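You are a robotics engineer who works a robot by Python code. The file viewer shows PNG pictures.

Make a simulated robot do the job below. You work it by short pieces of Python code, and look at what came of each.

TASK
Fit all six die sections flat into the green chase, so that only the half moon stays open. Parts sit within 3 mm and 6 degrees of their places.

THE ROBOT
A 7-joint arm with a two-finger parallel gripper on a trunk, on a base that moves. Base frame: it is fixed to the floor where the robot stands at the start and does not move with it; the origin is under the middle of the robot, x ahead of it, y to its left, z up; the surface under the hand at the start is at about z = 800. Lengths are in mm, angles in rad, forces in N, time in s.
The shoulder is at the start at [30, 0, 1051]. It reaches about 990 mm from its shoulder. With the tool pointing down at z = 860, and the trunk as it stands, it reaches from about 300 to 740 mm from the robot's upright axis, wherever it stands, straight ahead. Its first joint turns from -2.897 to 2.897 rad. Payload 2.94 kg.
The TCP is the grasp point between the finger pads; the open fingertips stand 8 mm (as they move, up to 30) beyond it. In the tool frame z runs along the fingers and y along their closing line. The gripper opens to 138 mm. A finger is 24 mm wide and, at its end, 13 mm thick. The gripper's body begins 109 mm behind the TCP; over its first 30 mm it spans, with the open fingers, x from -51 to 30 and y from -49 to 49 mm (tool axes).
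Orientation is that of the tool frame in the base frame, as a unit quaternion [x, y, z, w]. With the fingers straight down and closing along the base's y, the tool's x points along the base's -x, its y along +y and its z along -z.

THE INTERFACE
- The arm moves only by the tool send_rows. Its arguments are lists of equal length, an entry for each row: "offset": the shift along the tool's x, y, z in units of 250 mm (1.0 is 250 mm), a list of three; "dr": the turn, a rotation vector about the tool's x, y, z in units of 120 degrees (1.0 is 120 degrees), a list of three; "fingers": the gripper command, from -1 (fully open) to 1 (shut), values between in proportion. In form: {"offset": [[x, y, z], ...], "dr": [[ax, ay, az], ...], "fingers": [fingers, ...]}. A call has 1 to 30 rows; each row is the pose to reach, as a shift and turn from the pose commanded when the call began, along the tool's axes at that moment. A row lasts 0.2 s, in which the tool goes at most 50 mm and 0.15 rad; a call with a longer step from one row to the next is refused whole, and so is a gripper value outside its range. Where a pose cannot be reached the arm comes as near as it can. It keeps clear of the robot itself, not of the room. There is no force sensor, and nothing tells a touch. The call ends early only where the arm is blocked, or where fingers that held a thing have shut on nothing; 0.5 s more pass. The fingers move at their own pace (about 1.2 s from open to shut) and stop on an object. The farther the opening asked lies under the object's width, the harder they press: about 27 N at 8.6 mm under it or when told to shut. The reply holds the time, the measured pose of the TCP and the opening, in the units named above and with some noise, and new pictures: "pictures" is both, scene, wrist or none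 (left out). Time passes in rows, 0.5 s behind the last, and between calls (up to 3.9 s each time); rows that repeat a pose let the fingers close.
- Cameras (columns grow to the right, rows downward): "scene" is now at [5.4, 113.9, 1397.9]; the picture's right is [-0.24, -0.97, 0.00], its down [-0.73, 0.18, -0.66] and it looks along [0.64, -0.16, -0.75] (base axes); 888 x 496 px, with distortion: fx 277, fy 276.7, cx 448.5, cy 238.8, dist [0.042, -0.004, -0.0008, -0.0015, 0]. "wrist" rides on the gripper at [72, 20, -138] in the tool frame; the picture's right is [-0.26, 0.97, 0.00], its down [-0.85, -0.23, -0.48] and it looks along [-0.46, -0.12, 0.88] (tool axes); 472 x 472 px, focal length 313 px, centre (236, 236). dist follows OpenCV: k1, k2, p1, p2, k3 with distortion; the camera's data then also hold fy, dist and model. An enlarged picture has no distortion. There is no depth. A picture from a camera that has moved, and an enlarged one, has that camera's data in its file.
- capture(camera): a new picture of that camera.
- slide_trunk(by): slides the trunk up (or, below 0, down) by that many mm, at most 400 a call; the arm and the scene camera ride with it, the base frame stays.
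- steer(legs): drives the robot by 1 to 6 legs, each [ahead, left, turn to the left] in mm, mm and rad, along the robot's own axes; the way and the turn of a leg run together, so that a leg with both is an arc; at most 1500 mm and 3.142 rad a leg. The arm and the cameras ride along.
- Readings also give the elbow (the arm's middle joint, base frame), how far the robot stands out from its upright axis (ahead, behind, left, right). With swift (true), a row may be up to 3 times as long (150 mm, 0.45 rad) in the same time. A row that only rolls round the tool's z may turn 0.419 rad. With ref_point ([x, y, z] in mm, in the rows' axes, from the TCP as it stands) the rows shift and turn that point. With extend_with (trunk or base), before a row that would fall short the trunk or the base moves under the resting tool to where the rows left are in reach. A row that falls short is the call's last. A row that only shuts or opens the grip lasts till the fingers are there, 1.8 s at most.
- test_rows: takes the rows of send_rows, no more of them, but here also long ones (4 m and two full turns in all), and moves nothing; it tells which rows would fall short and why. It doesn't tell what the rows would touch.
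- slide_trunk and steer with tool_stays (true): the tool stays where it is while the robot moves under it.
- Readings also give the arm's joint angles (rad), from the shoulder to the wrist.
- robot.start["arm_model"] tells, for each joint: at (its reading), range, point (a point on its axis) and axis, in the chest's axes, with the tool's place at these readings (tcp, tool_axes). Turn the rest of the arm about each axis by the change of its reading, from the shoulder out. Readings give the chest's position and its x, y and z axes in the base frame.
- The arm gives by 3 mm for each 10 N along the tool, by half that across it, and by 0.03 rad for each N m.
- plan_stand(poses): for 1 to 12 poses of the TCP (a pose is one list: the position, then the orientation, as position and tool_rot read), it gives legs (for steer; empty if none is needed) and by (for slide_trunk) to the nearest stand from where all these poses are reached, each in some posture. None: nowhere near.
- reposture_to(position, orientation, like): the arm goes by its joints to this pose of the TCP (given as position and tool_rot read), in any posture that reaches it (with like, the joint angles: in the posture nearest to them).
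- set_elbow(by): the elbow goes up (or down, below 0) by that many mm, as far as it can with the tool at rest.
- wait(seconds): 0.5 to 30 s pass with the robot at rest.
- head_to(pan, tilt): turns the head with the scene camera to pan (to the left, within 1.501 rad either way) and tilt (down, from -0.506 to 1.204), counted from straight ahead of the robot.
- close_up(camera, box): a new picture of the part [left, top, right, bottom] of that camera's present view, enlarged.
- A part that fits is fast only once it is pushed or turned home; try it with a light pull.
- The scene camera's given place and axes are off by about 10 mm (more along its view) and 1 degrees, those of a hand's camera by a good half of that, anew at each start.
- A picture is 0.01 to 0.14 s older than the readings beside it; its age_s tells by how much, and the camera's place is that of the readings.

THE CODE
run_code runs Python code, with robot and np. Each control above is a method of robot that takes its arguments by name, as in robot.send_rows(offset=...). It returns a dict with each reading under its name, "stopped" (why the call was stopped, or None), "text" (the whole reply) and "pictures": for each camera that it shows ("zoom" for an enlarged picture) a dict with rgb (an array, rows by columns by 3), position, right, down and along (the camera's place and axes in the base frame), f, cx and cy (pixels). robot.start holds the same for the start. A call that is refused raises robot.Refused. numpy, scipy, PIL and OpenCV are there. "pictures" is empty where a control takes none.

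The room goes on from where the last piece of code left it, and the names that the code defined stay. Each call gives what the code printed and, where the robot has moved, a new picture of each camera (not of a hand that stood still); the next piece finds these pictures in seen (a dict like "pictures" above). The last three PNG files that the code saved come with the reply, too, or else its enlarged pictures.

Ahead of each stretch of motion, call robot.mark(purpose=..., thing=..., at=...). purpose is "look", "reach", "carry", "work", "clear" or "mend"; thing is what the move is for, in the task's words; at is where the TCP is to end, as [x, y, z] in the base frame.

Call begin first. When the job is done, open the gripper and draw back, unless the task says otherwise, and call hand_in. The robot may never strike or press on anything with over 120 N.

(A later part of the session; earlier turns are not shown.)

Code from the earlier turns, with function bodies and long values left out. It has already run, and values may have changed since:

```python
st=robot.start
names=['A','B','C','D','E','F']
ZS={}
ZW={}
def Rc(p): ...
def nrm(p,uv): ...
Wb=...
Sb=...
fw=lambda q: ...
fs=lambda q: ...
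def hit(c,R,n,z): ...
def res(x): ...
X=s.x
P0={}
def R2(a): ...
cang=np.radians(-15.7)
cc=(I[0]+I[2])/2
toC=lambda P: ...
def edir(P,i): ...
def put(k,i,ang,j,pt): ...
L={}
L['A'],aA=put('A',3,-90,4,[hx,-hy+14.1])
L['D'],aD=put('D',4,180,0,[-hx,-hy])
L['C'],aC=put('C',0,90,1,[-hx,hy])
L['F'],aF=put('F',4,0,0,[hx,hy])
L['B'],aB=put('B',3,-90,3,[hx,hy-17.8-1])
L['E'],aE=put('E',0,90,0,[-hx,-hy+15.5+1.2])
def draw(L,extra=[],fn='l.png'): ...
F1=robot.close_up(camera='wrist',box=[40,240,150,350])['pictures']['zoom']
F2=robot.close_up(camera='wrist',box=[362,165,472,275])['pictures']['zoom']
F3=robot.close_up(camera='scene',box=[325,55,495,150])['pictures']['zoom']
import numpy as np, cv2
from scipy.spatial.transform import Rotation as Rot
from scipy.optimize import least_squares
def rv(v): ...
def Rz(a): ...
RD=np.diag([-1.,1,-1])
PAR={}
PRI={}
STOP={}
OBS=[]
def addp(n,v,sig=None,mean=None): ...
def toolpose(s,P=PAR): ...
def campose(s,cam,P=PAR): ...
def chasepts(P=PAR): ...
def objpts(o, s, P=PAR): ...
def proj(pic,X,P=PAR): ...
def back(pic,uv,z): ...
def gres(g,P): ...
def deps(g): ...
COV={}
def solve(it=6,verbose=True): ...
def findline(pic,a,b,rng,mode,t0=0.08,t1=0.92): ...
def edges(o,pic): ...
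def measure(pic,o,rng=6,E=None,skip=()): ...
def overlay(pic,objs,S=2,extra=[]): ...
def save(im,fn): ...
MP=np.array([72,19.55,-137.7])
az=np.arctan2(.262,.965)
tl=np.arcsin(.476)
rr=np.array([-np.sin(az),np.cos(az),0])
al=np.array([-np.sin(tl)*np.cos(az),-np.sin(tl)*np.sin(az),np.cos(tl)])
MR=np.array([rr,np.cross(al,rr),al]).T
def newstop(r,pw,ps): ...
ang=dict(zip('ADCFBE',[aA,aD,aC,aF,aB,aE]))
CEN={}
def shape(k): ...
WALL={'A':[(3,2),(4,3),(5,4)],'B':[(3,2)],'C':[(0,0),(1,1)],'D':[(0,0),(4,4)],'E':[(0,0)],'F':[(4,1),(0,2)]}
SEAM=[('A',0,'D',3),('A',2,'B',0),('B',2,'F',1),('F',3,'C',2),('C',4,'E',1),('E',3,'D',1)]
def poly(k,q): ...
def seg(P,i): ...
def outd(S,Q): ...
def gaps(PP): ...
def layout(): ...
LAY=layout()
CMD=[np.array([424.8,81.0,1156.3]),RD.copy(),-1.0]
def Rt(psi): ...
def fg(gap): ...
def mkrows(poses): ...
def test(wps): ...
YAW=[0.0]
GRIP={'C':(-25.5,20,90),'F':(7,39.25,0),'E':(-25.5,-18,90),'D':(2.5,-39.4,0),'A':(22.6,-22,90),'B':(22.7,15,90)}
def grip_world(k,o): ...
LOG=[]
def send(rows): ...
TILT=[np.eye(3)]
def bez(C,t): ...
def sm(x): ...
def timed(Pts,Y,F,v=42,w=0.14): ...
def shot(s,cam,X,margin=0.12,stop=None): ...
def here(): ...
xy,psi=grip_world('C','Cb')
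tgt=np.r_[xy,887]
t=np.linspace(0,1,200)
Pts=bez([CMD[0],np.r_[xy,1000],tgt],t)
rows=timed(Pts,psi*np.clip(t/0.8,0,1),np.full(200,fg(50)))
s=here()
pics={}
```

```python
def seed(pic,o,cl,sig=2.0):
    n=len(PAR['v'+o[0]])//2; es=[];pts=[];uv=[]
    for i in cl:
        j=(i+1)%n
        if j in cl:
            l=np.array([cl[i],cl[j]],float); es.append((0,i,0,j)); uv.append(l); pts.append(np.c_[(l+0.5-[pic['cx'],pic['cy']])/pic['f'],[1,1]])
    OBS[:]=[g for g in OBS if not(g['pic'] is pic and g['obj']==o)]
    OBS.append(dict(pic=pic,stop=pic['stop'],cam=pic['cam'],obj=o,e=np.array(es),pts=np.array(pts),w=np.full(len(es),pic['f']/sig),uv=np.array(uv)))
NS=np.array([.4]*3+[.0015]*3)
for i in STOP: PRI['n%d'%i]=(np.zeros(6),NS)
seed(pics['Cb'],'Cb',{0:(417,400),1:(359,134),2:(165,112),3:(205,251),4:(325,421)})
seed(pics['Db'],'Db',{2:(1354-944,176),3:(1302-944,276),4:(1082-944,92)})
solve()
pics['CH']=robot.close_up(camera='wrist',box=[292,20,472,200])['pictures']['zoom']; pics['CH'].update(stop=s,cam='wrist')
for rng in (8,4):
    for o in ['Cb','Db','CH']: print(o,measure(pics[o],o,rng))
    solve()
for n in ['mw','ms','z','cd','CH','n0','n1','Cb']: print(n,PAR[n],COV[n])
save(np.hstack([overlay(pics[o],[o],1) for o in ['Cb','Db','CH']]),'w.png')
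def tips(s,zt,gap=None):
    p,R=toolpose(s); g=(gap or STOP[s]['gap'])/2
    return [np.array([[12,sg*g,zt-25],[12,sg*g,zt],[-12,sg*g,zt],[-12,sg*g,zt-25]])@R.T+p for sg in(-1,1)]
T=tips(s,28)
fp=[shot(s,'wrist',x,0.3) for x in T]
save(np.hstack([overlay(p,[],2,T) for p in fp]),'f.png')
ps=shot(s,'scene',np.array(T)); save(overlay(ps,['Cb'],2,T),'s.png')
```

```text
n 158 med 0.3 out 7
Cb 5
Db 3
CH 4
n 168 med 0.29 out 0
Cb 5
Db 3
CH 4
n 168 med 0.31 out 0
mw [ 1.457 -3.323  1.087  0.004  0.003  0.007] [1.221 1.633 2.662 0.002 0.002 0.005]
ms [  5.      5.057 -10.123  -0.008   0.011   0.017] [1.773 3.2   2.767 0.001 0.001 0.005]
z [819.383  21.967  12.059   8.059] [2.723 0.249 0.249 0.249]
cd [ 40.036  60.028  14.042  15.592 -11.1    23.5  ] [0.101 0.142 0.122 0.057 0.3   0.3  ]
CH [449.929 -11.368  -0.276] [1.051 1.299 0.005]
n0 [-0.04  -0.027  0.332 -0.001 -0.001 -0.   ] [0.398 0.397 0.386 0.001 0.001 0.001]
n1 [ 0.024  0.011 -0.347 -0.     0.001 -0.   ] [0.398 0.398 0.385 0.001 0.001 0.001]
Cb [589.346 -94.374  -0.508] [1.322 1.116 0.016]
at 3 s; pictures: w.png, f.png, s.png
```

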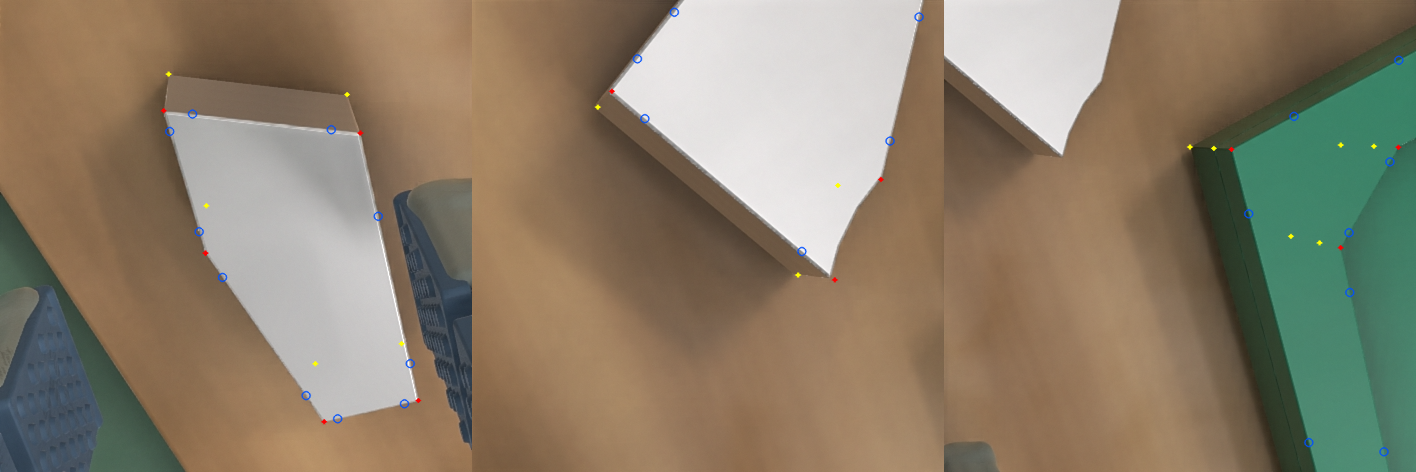

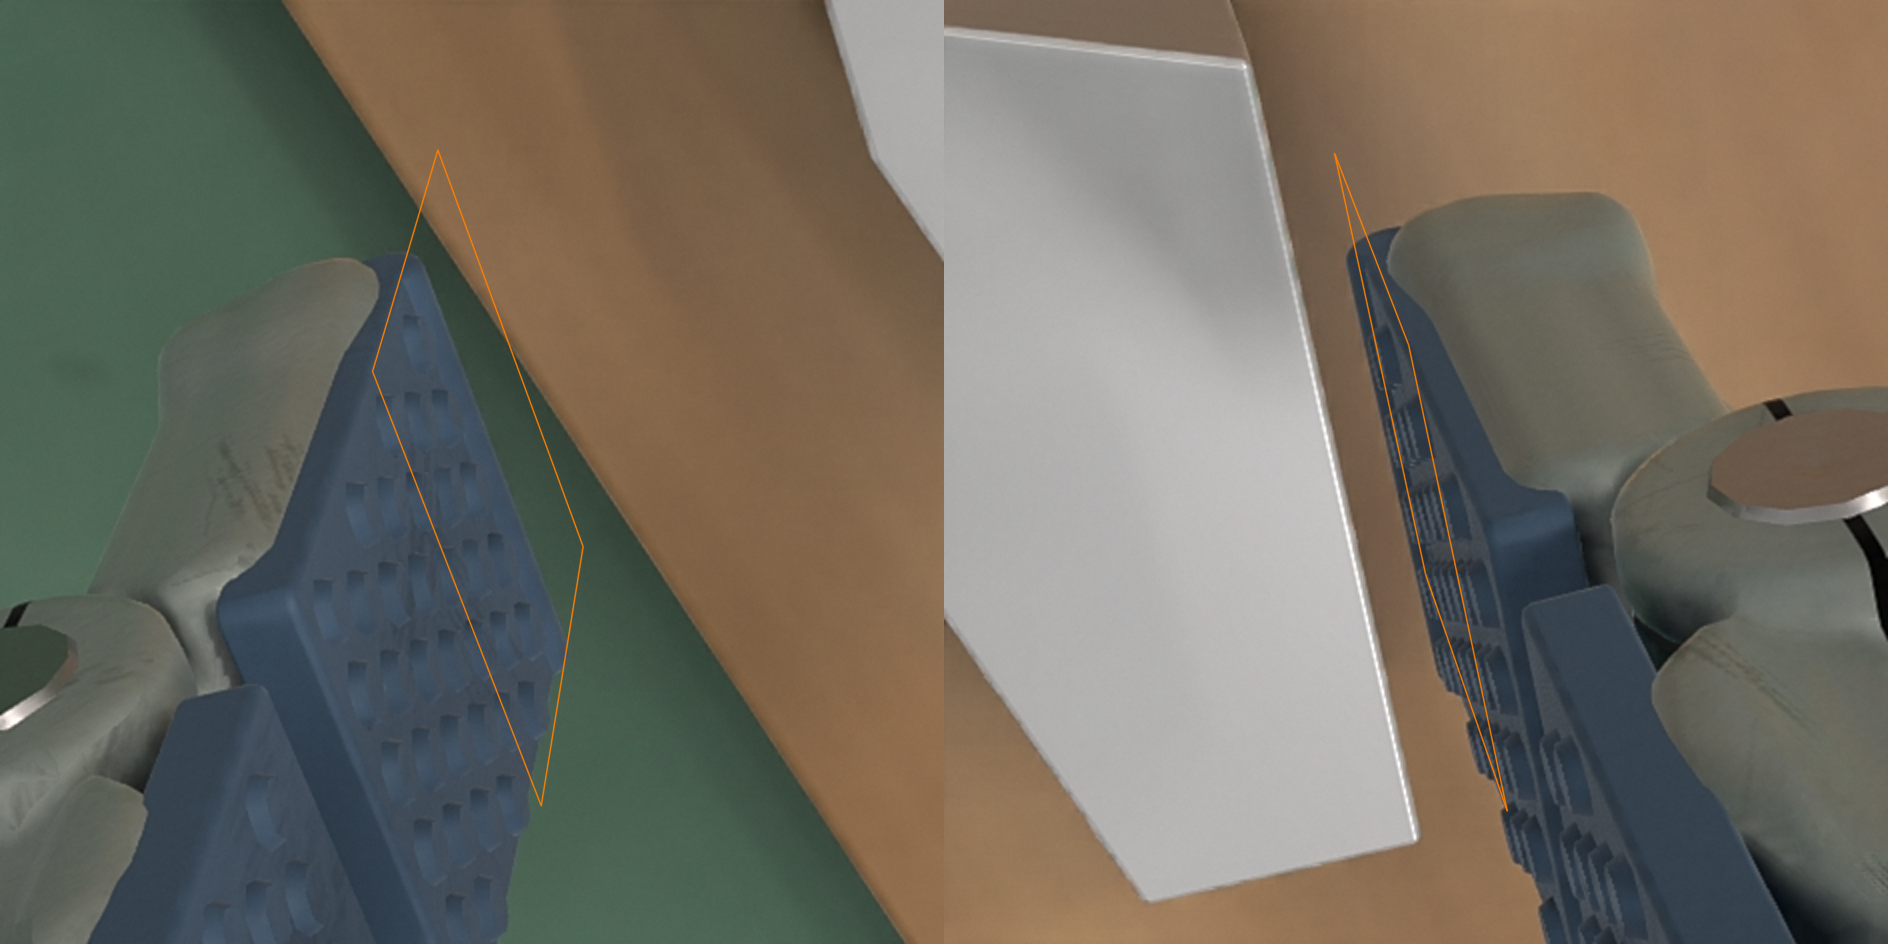

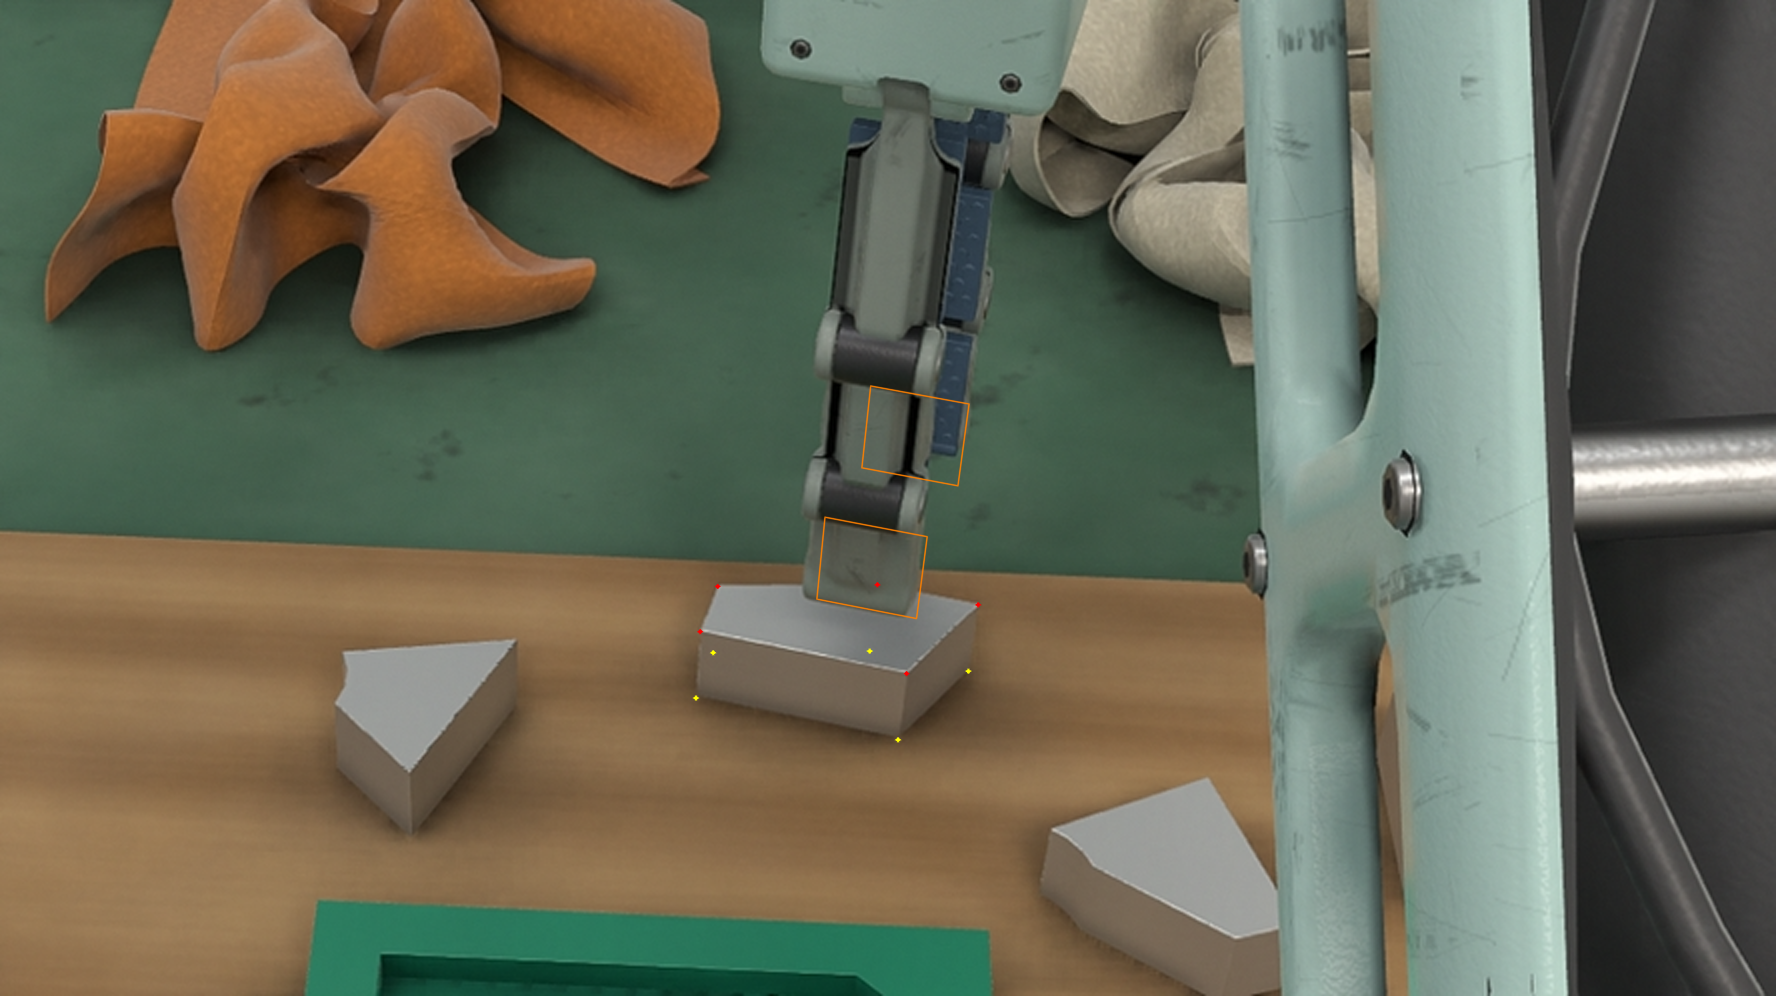

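```python
_gres0,_deps0=gres,deps
def gres(g,P): return g['fn'](P) if 'fn' in g else _gres0(g,P)
def deps(g): return g['deps'] if 'fn' in g else _deps0(g)
def camdeps(pic): 
    s=pic['stop']; return ['mw','n%d'%s] if pic['cam']=='wrist' else ['ms','ns%d'%s,'n%d'%s]
addp('fw',[12,0],np.array([.4,.4]))
addp('zt0',[8],1.0); addp('zt1',[24],6)
def tipobs(pic,sx,sy,uv,sig):
    s=pic['stop']
    def fn(P):
        p,R=toolpose(s,P); X=p+R@np.array([sx*P['fw'][0],sy*(STOP[s]['gap']/2+P['fw'][1]),P['zt%d'%s][0]])
        return (proj(pic,X,P)-np.array(uv))/sig
    OBS.append(dict(pic=None,obj='tip',fn=fn,deps=camdeps(pic)+['fw','zt%d'%s]))
for p in (F1,F2): p.update(stop=0,cam='wrist')
F3.update(stop=0,cam='scene')
h=lambda x,y:(x/2,y/2)
tipobs(F1,1,-1,h(583,124),3);tipobs(F1,-1,-1,h(758,437),3);tipobs(F2,1,1,h(1150-944,168),3);tipobs(F2,-1,1,h(1173-944,568),3)
tipobs(F3,1,1,h(447,923),1.5);tipobs(F3,1,-1,h(1370,820),1.5);tipobs(F3,-1,-1,h(1328,738),1.5)
tipobs(fp[0],1,-1,h(417,249),3);tipobs(fp[0],-1,-1,h(568,652),3);tipobs(fp[1],1,1,h(1343-944,240),3)
tipobs(ps,1,-1,h(955,457),1)
def ptobs(pic,o,lvl,i,uv,sig):
    s=pic['stop']
    fn=lambda P:(proj(pic,objpts(o,s,P)[lvl,i],P)-np.array(uv))/sig
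    OBS.append(dict(pic=None,obj='pt',fn=fn,deps=camdeps(pic)+['z',o,'cd' if o[:2]=='CH' else 'v'+o[0]]))
for i,k in enumerate(names):
    ox,oy=(i%3),(i//3)
    for j,q in Wb[k].items(): ptobs(ZW[k],k+'b',1,j,(q[0]-472*ox,q[1]-472*oy),1.5)
    for j,q in Sb[k].items(): ptobs(ZS[k],k+'b',1,j,((q[0]-580*ox)/2+300-.25,(q[1]-500*oy)/2+120-.25),1.5)
fs=lambda q:(q[0]/3+220-.33,q[1]/3+80-.33); fw=lambda q:(q[0]/3-.33,q[1]/3-.33)
for lvl,i,q in [(1,9,(822,565)),(1,10,(501,549)),(2,5,(1195,887)),(2,6,(105,835)),(1,2,(273,274)),(1,3,(981,304)),(1,6,(102,785)),(1,5,(1205,837))]: ptobs(ZS['CH'],'CH',lvl,i,fs(q),.6)
for lvl,i,q in [(1,9,(555,642)),(1,10,(922,645))]: ptobs(ZW['CH'],'CH',lvl,i,fw(q),.6)
PRI['z']=(np.array([812,22,12,8.]),np.array([10,1,1,1.])); PRI['cd']=(PAR['cd'].copy(),np.full(6,5.))
measure(ps,'Cb',3);measure(ps,'Bb',3)
for rep in range(3):
    for k in names: PRI['v'+k]=(PAR['v'+k].copy(),np.full(len(PAR['v'+k]),2.))
    solve()
for n in ['mw','ms','z','cd','CH','n0','n1','Cb','fw','zt0','zt1']: print(n,PAR[n],COV[n])
print([gres(g,PAR).round(1) for g in OBS if g['obj']=='tip'])
LAY=layout()
```

```text
n 290 med 0.32 out 1
n 290 med 0.32 out 1
n 290 med 0.32 out 1
mw [ 3.214 -2.293  9.074  0.005  0.002  0.01 ] [0.355 0.337 1.011 0.001 0.002 0.002]
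ms [  3.352   6.737 -17.622  -0.009   0.012   0.015] [0.973 1.103 1.257 0.001 0.001 0.002]
z [811.922  21.195  11.627   7.687] [1.086 0.157 0.242 0.203]
cd [ 40.091  60.09   14.036  15.613 -10.893  22.93 ] [0.071 0.105 0.114 0.049 0.155 0.125]
CH [448.367 -11.593  -0.279] [0.402 0.368 0.002]
n0 [ 0.156 -0.345  0.399 -0.002 -0.001 -0.   ] [0.366 0.368 0.364 0.001 0.001 0.001]
n1 [-0.167  0.323 -0.341  0.     0.002 -0.   ] [0.367 0.369 0.365 0.001 0.001 0.001]
Cb [587.777 -95.127  -0.512] [0.99  0.976 0.031]
fw [12.155  0.073] [0.133 0.174]
zt0 [6.783] [0.938]
zt1 [28.363] [1.04]
[array([0.2, 0. ]), array([0.2, 0.2]), array([-0.3,  0.1]), array([-0.4, -0.6]), array([ 0.2, -0.7]), array([-1. , -0.4]), array([0.6, 1. ]), array([-0.5, -0.7]), array([0.1, 0.1]), array([ 0.6, -0.2]), array([ 0.1, -0.5])]
gaps [0.496 0.906] 0.14998053625577346
at 3 s; pictures: none, as the robot has not moved
```

```python
def yawof(R): 
    M=R@RD; return np.arctan2(M[1,0]-M[0,1],M[0,0]+M[1,1])
def wrap(a): return (a+np.pi)%(2*np.pi)-np.pi
def bias(s):
    p,R=toolpose(s); return p-STOP[s]['cmd'][0],wrap(yawof(R)-yawof(STOP[s]['cmd'][1]))
def ZT(): return PAR['zt1'][0]+0.3
for k in names: print(k,poly(k,LAY[k]).round(1).tolist())
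GRIP['C']=(-24.95,19,90)
xy,psi=grip_world('C','Cb'); bp,by=bias(s); print(xy,np.degrees(psi),bp,by)
zg=PAR['z'][0]+PAR['z'][1]-10.5+ZT()
tgt=np.r_[xy,zg]-bp; print(tgt)
Pts=bez([CMD[0],np.r_[tgt[:2],880],np.r_[tgt[:2],870],tgt],t)
rows=timed(Pts,YAW[0]+wrap(psi-by-YAW[0])*sm(t/0.5),np.full(200,CMD[2]),v=20)
robot.mark(purpose='reach',thing='die section',at=tgt.tolist())
r=send(rows); s=here()
pw=shot(s,'wrist',objpts('Cb',s),0.3); ps=shot(s,'scene',objpts('Cb',s))
print(measure(pw,'Cb',12),measure(ps,'Bb',3)); solve(); print(measure(pw,'Cb',4)); solve()
for n in ['mw','z','n2','zt1']: print(n,PAR[n],COV[n])
print(grip_world('C','Cb'),toolpose(s)[0],yawof(toolpose(s)[1]))
save(overlay(pw,['Cb'],2,tips(s,ZT())),'w.png'); save(overlay(ps,['Cb'],2,tips(s,ZT())),'s.png')
```

```text
A [[10.2, -59.5], [4.6, -16.8], [12.5, -0.9], [39.6, -12.6], [39.5, -46.0], [25.8, -59.6]]
B [[39.6, -11.6], [12.2, 0.3], [4.6, 16.5], [39.6, 41.0]]
C [[-39.7, 8.3], [-39.6, 59.6], [-22.3, 59.5], [-10.3, 22.0], [-10.4, -3.4]]
D [[-39.6, -59.7], [-39.5, -44.2], [-9.6, -22.6], [3.9, -18.2], [9.2, -59.5]]
E [[-39.6, -43.2], [-39.5, 7.3], [-10.3, -4.4], [-10.4, -21.9]]
F [[39.7, 59.7], [39.7, 42.2], [4.1, 17.2], [-9.5, 21.9], [-21.4, 59.6]]
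[ 582.381 -103.808] 60.77583985396198 [-0.045 -1.383  2.134] 0.004373210283080464
[ 582.427 -102.425  849.147]
rows 4 stopped None t 4.2 pos [582.1, -102.4, 850.6] err [-0.327  0.025  1.453] rot err [ 0.001 -0.002  0.004] gap 50.3 j [0.126, 0.707, -0.084, 1.501, 0.066, 0.935, -1.29] chest [-0.4, 0.8, 1050.2]
stop 2 cam-derived err [-0.592 -1.535  2.002] [-1.6 -0.7  3.9]
5 3
n 306 med 0.32 out 1
5
n 306 med 0.31 out 1
mw [ 3.154 -2.151  8.83   0.005  0.003  0.01 ] [0.338 0.329 1.005 0.001 0.001 0.002]
z [811.197  21.244  11.657   7.702] [1.026 0.156 0.242 0.203]
n2 [ 0.041  0.156  0.118 -0.     0.     0.   ] [0.177 0.178 0.183 0.001 0.001 0.001]
zt1 [28.485] [1.039]
(array([ 582.332, -104.335]), np.float64(1.062236797979577)) [ 581.875 -103.804  851.267] 1.0604614595735176
at 4 s; pictures: scene, wrist, w.png, s.png
```

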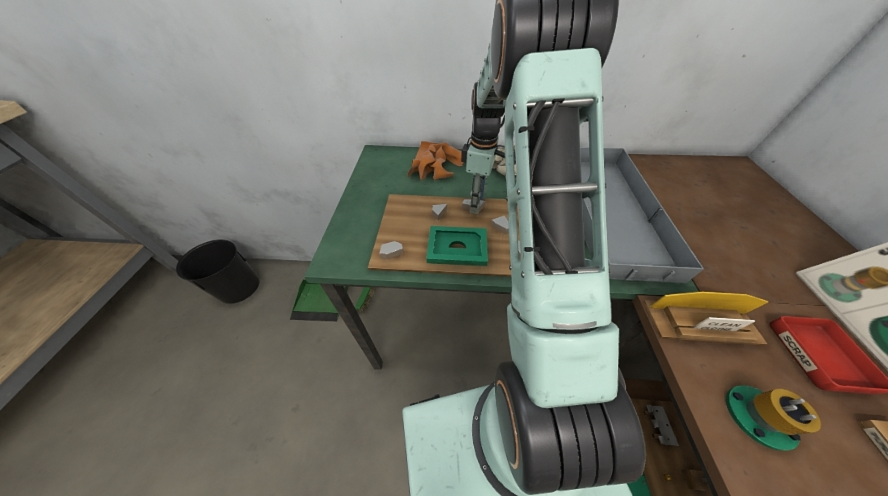

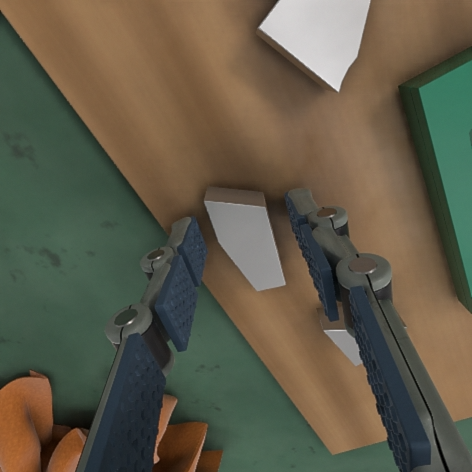

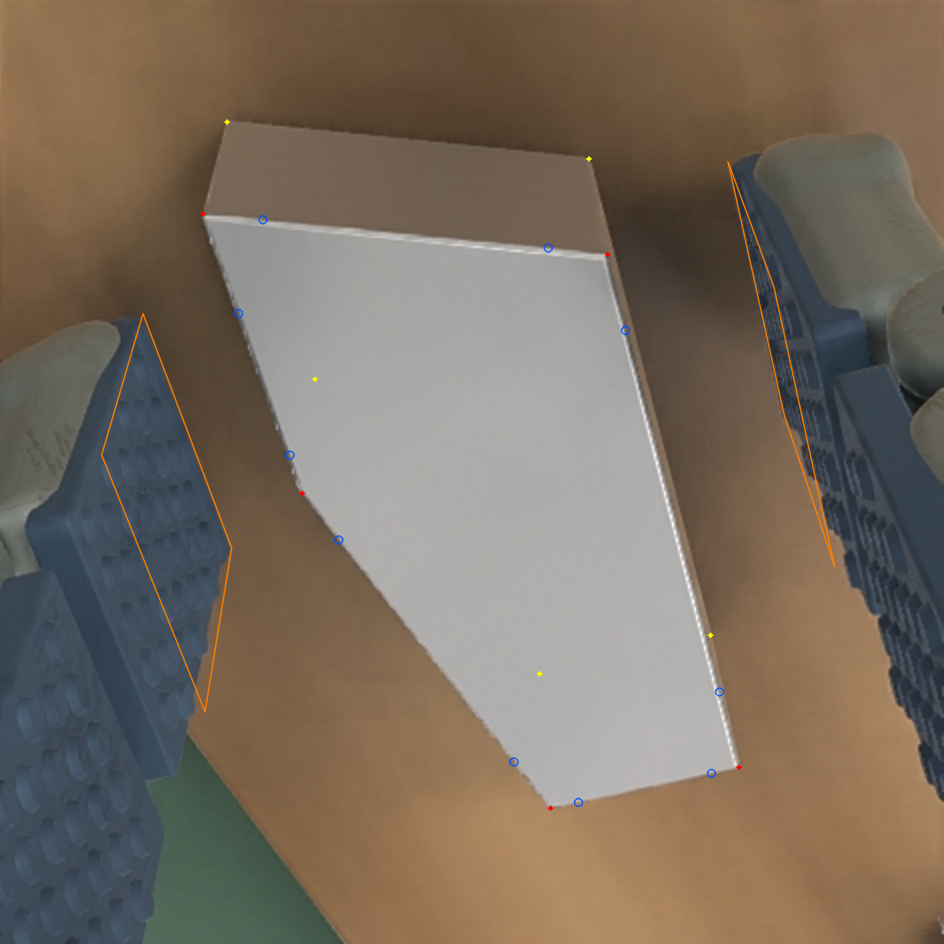

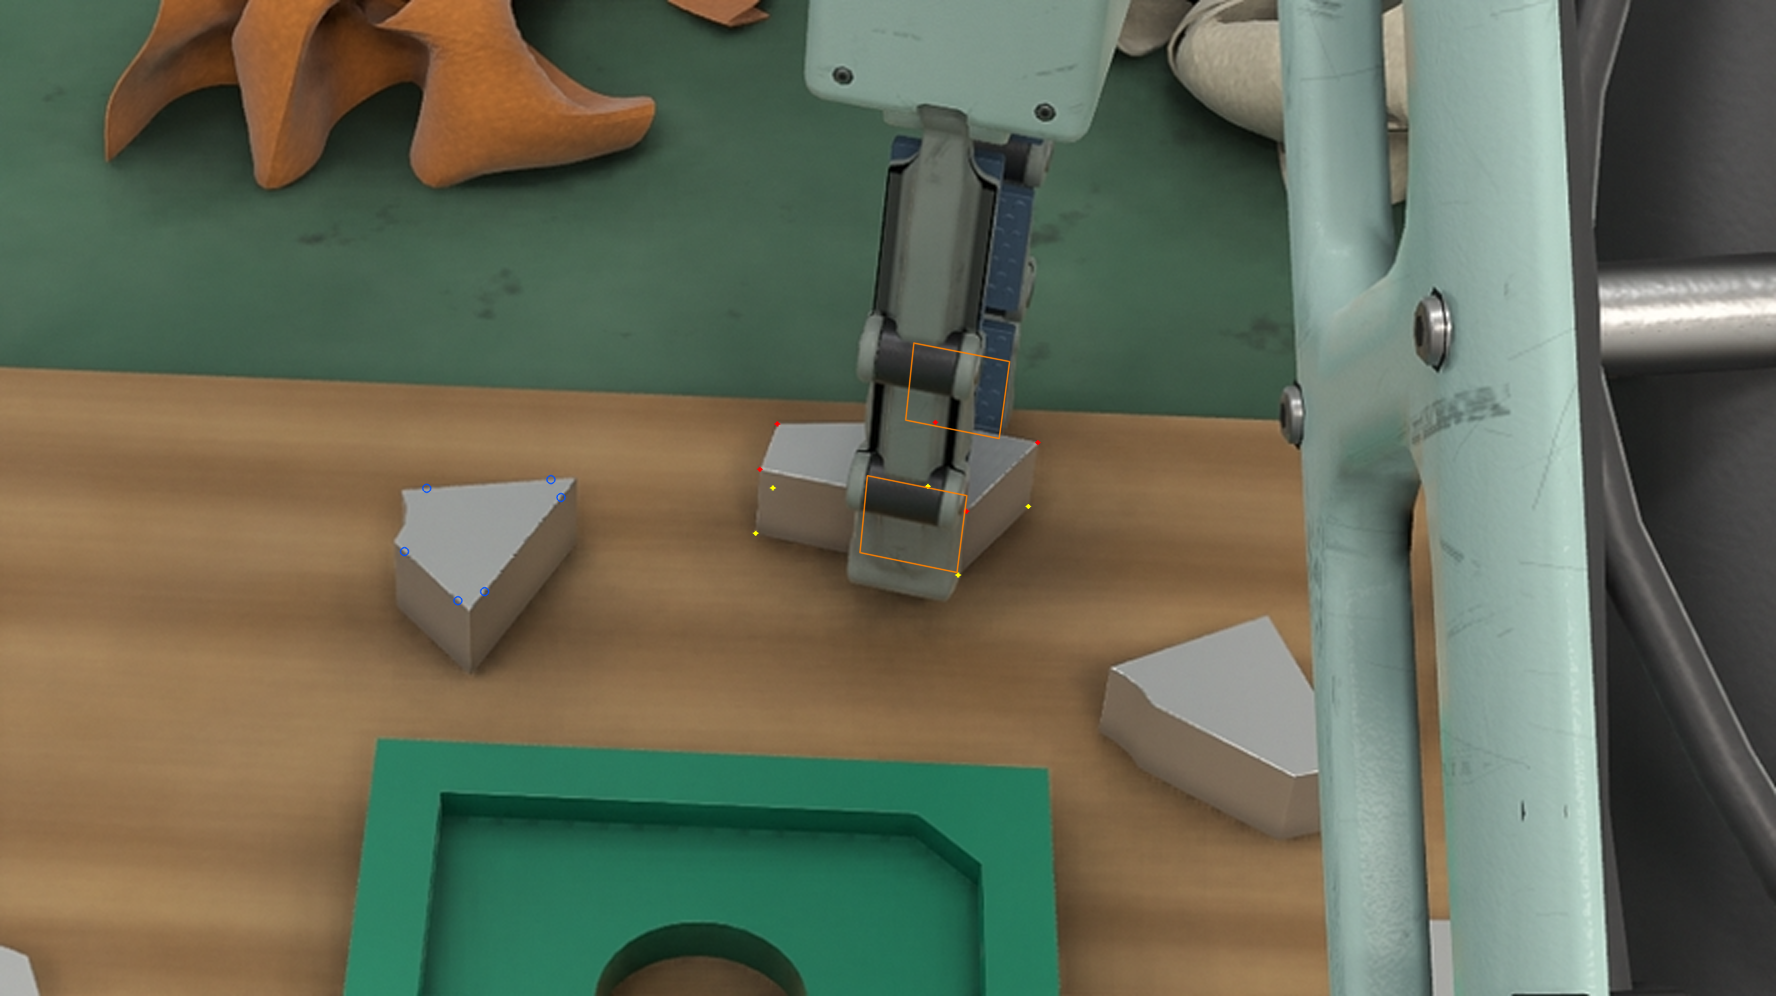

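```python
def cur(f=None): return (*CMD[0],YAW[0],CMD[2] if f is None else f)
def inhand(k,s,src=None,name=None):
    p,R=toolpose(s); M=R@RD; src=src or k+'b'; q=PAR[src]; zt=objpts(src,s)[0,0,2]
    d=M.T@(np.array([q[0],q[1],zt])-p); th=wrap(q[2]-yawof(R)); tl=Rot.from_matrix(M.T@Rz(q[2])@Rz(-th)).as_rotvec()
    addp(name or k+'h',[d[0],d[1],th,d[2],tl[0],tl[1]],np.array([3,3,.2,1.0,.02,.02]))
def track(s,o,rngs=(10,4),cam='wrist',skip=(),margin=0.25):
    p=shot(s,cam,objpts(o,s),margin)
    for g in rngs: n=measure(p,o,g,skip=skip); solve(4,False)
    print(o,cam,'edges',n,PAR[o]); return p
robot.mark(purpose='reach',thing='die section',at=CMD[0].tolist())
r=send([cur(fg(20))]); s=here()
inhand('C',s); print(PAR['Ch'])
pw=track(s,'Ch')
save(overlay(pw,['Ch'],2,tips(s,ZT())),'w.png')
```

```text
rows 1 stopped None t 4.9 pos [582.2, -102.4, 850.7] err [-0.227  0.025  1.553] rot err [ 0.001 -0.002  0.004] gap 29.6 j [0.127, 0.707, -0.084, 1.501, 0.066, 0.935, -1.29] chest [-0.4, 0.8, 1050.2]
stop 3 cam-derived err [-0.466 -1.513  2.121] [-1.4 -0.8  3.8]
[ 10.061  -0.94   -1.57  -18.819   0.001  -0.001]
Ch wrist edges 5 [ 10.01   -0.643  -1.57  -18.956   0.005  -0.007]
at 5 s; pictures: scene, wrist, w.png
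```

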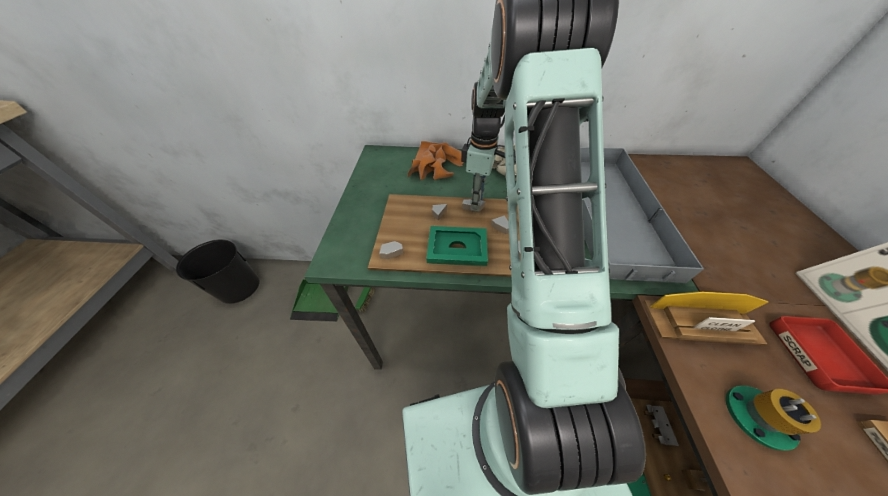

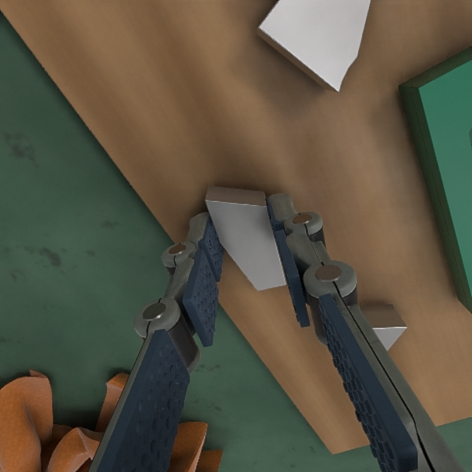

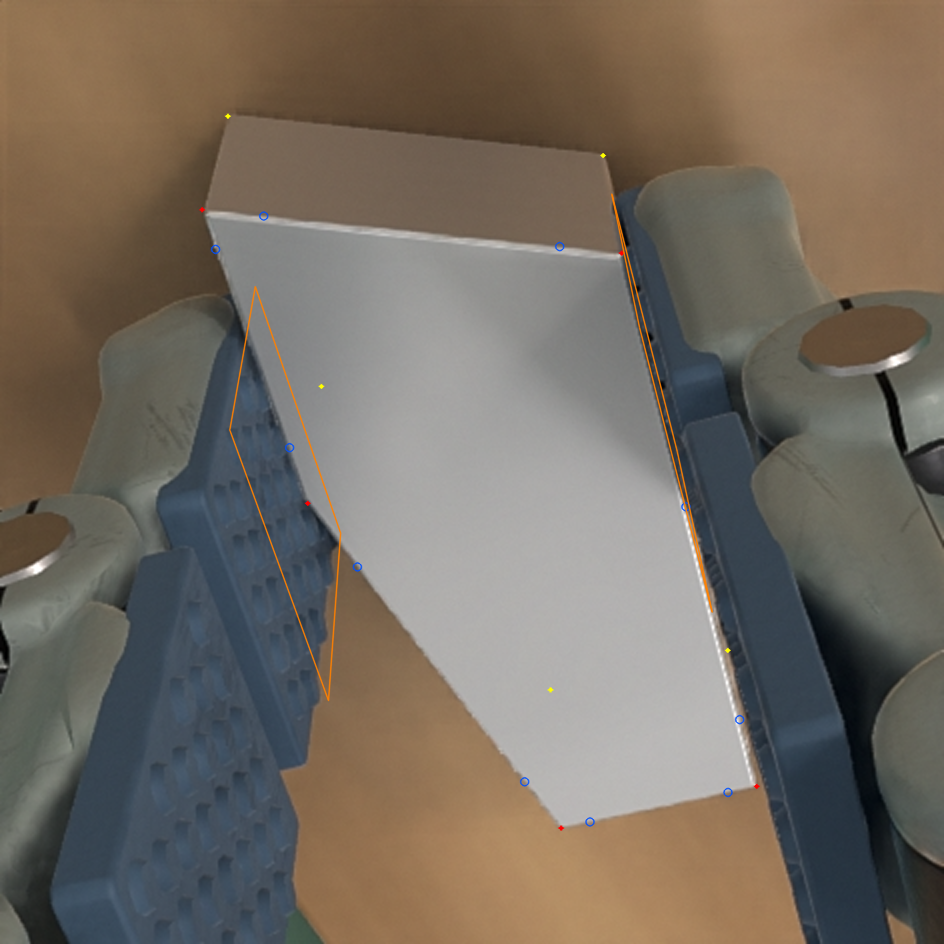

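```python
def place_cmd(k,s,d=(0,0,0),zb=0,o=None,base=None):
    # command pose that puts the held piece at its layout place + d (chase axes), its bottom zb over the pocket floor
    o=o or k+'h'; q=(LAY[k] if base is None else base)+np.array(d,float); ch=PAR['CH']
    Xc=objpts(o,s); p,R=toolpose(s); V=PAR['v'+k].reshape(-1,2)
    Wt_=poly(k,q)@R2(ch[2]).T+ch[:2]; Wc=(0.3*Xc[0]+0.7*Xc[1])[:,:2]
    a=Wc-Wc.mean(0); b=Wt_-Wt_.mean(0); dth=np.arctan2((a[:,0]*b[:,1]-a[:,1]*b[:,0]).sum(),(a*b).sum())
    pn=R2(dth)@(p[:2]-Wc.mean(0))+Wt_.mean(0); dz=PAR['z'][0]+PAR['z'][2]+zb-Xc[1,:,2].mean()
    c=STOP[s]['cmd']; return c[0]+np.r_[pn-p[:2],dz],yawof(c[1])+dth
def carry_rows(tgt,psi,zc,f=None,rise=1.0):
    p0=CMD[0]; t=np.linspace(0,1,400); d=tgt[:2]-p0[:2]; Ld=np.linalg.norm(d); u=d/Ld; b=min(45,Ld/2.2)
    z0=p0[2]+0.45*(zc-p0[2])
    P1=bez([p0,[*p0[:2],z0]],t[::8]); P2=bez([[*p0[:2],z0],[*p0[:2],zc],[*(p0[:2]+u*b),zc]],t[::4])
    P3=bez([[*(p0[:2]+u*b),zc],[*(tgt[:2]-u*b),zc]],t[::4]); P4=bez([[*(tgt[:2]-u*b),zc],[*tgt[:2],zc],tgt],np.linspace(0,1,100))
    Pts=np.vstack([P1,P2,P3,P4]); fr=np.clip((Pts[:,:2]-p0[:2])@u/Ld,0,1)
    F=np.full(len(Pts),CMD[2]) if f is None else np.where(fr>0.05,f,CMD[2])
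    rows=timed(Pts,YAW[0]+(psi-YAW[0])*fr,F,v=36)
    return rows
def inchase(o,s,lvl=None):
    ch=PAR['CH']; X=objpts(o,s); Q=(X[...,:2]-ch[:2])@R2(ch[2]); return Q[lvl] if lvl is not None else 0.3*Q[0]+0.7*Q[1]
def report(k,s,o=None):
    o=o or k+'h'; PP={n[0]:inchase(n,s) for n in PAR if len(n)==2 and n[1]=='p'}; PP[k]=inchase(o,s)
    print({n:v.round(2).tolist() for n,v in gaps(PP).items() if k in n.split('-')[0]},'bottom over floor',(objpts(o,s)[1,:,2]-PAR['z'][0]-PAR['z'][2]).round(1))
def chaseshots(s,rngs=(10,4)):
    out=[]
    for box in ([0,0,236,236],[236,0,472,236],[0,200,236,436],[236,200,472,436]):
        p=robot.close_up(camera='wrist',box=box)['pictures']['zoom']; p.update(stop=s,cam='wrist'); out.append(p)
    return out
tgt,psi=place_cmd('C',s,(2,-2,0),13); print(tgt,np.degrees(psi))
rows=carry_rows(tgt,psi,897)
robot.mark(purpose='carry',thing='die section',at=tgt.tolist())
r=send(rows); s=here()
cs=chaseshots(s)
save(np.vstack([np.hstack([overlay(p,['CH','Ch'],1) for p in cs[i:i+2]]) for i in(0,2)]),'w.png')
```

```text
[431.092  12.431 874.092] 73.63401061266431
rows 9 stopped stopped in row 8: the held thing left the tool; the commanded pose is now the measured one t 6.8 pos [437.7, 10.2, 889.1] err [ 6.608 -2.231 15.008] rot err [ 0.002 -0.003 -0.008] gap 20.1 j [-0.023, 0.295, 0.0, 2.07, 0.002, 0.773, -1.255] chest [-0.3, 0.8, 1050.2]
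stop 4 cam-derived err [ 6.554 -2.585 13.837] [ 0.7 -4.6 -5.8]
at 7 s; pictures: scene, wrist, w.png
```

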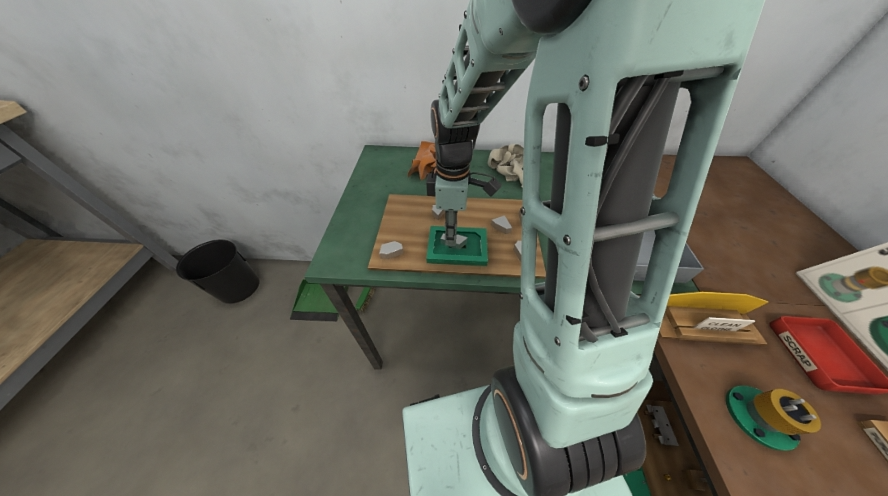

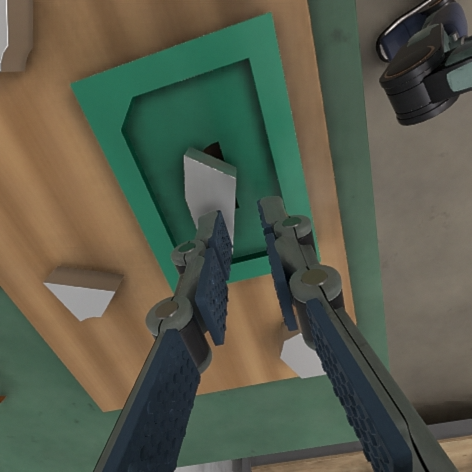

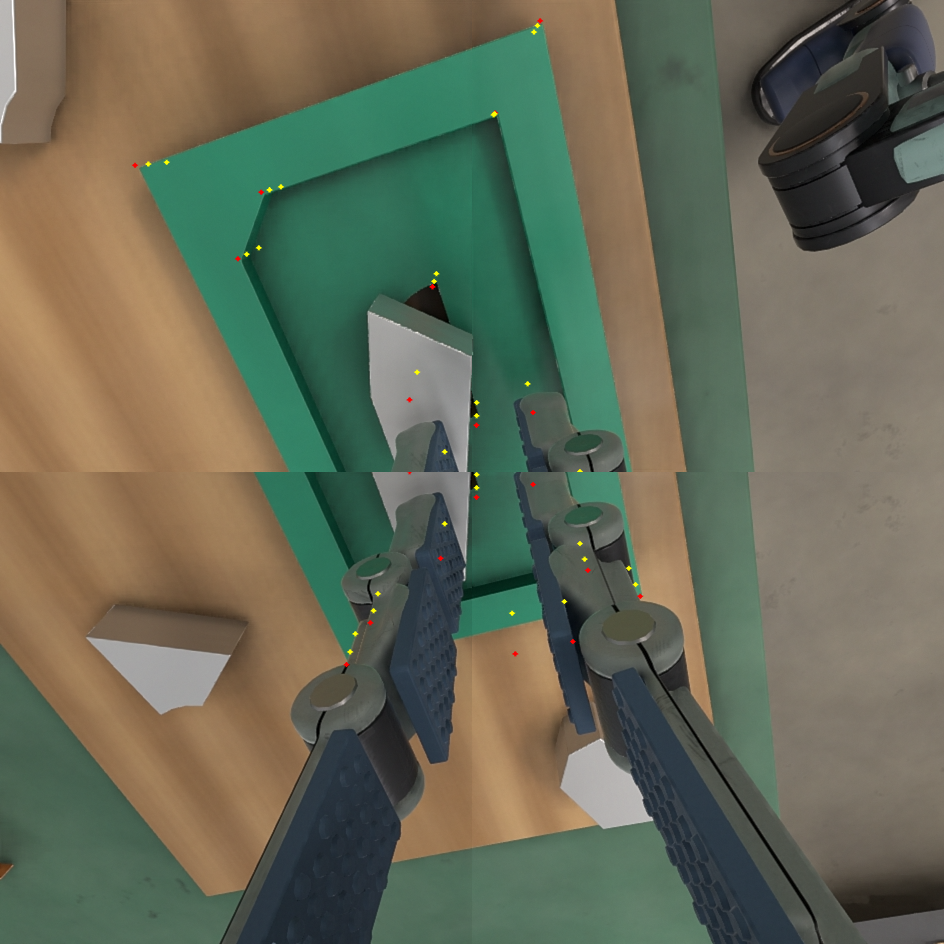

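```python
print(r['text'])
ps=shot(s,'scene',objpts('CH',s)); save(cv2.resize(ps['rgb'][40:440,200:700],None,fx=3,fy=3,interpolation=cv2.INTER_CUBIC),'s.png')
pw=robot.close_up(camera='wrist',box=[160,130,330,300])['pictures']['zoom']; pw.update(stop=s,cam='wrist')
save(overlay(pw,[],2),'w.png')
save(np.hstack([cv2.resize(STOP[i]['pw']['rgb'][160:400,110:400],None,fx=2.2,fy=2.2,interpolation=cv2.INTER_CUBIC) for i in (2,3,4)]),'f.png')
def tri(obs,s):
    p,R=toolpose(s)
    f=lambda X:np.concatenate([proj(pc,p+R@X)-np.array(uv) for pc,uv in obs])
    o=least_squares(f,[0,0,0.]); return o.x.round(1),o.fun.round(1)
print('+y distal top',tri([(F2,h(1500-944,420)),(F3,h(386,706))],0))
print('-y distal top',tri([(F1,h(328,485)),(F3,h(1380,600))],0))
print('-y distal top far',tri([(F1,h(550,822)),(F3,h(1344,533))],0))
print('+y mid bottom',tri([(F2,h(1598-944,500)),(F3,h(375,655))],0))
print('-y mid bottom',tri([(F1,h(256,583)),(F3,h(1384,555))],0))
print('+y tip',tri([(F2,h(1150-944,168)),(F3,h(447,923))],0))
print('-y tip',tri([(F1,h(583,124)),(F3,h(1370,820))],0))
```

```text
clock: 6.8
position: [437.7, 10.2, 889.1]
tool_rot: [-0.596, 0.803, 0.0, 0.002]
finger_gap: 20.1
joint angles: [-0.023, 0.295, 0.0, 2.07, 0.002, 0.773, -1.255]
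elbow: [169.1, 6.2, 1383.8]
joints allow a turn about the tool's z of: [5.236, -2.618]
trunk travel left (down, up): [-271.0, 183.0]
robot x, y, heading: [1.1, -0.6, -0.004]
stands out: [492.0, 283.0, 283.0, 283.0]
chest position: [-0.3, 0.8, 1050.2]
chest axes: [[1.0, 0.0, -0.0001], [0.0, 1.0, 0.0], [0.0001, 0.0, 1.0]]
head pan, tilt: [-0.243, 0.853]
stopped in row 8: the held thing left the tool; the commanded pose is now the measured one
+y distal top (array([ 11.9,  70.4, -25.6]), array([0.4, 0.1, 1.4, 0.6]))
-y distal top (array([ 12.1, -69.5, -26.5]), array([-0.6,  0.6, -1.8,  1.8]))
-y distal top far (array([-12. , -70.3, -25.6]), array([-0.4,  0.4, -1.1,  1.2]))
+y mid bottom (array([ 11.6,  70.5, -32.7]), array([0.2, 0.1, 0.7, 0.3]))
-y mid bottom (array([ 11.8, -70.2, -33. ]), array([-0.3,  0.4, -1.1,  1.2]))
+y tip (array([11.9, 69.3,  7.1]), array([-0.1, -0. , -0.4, -0.1]))
-y tip (array([ 11.9, -69.5,   7.2]), array([-0.2,  0.2, -0.6,  0.4]))
at 7 s; pictures: s.png, w.png, f.png
```

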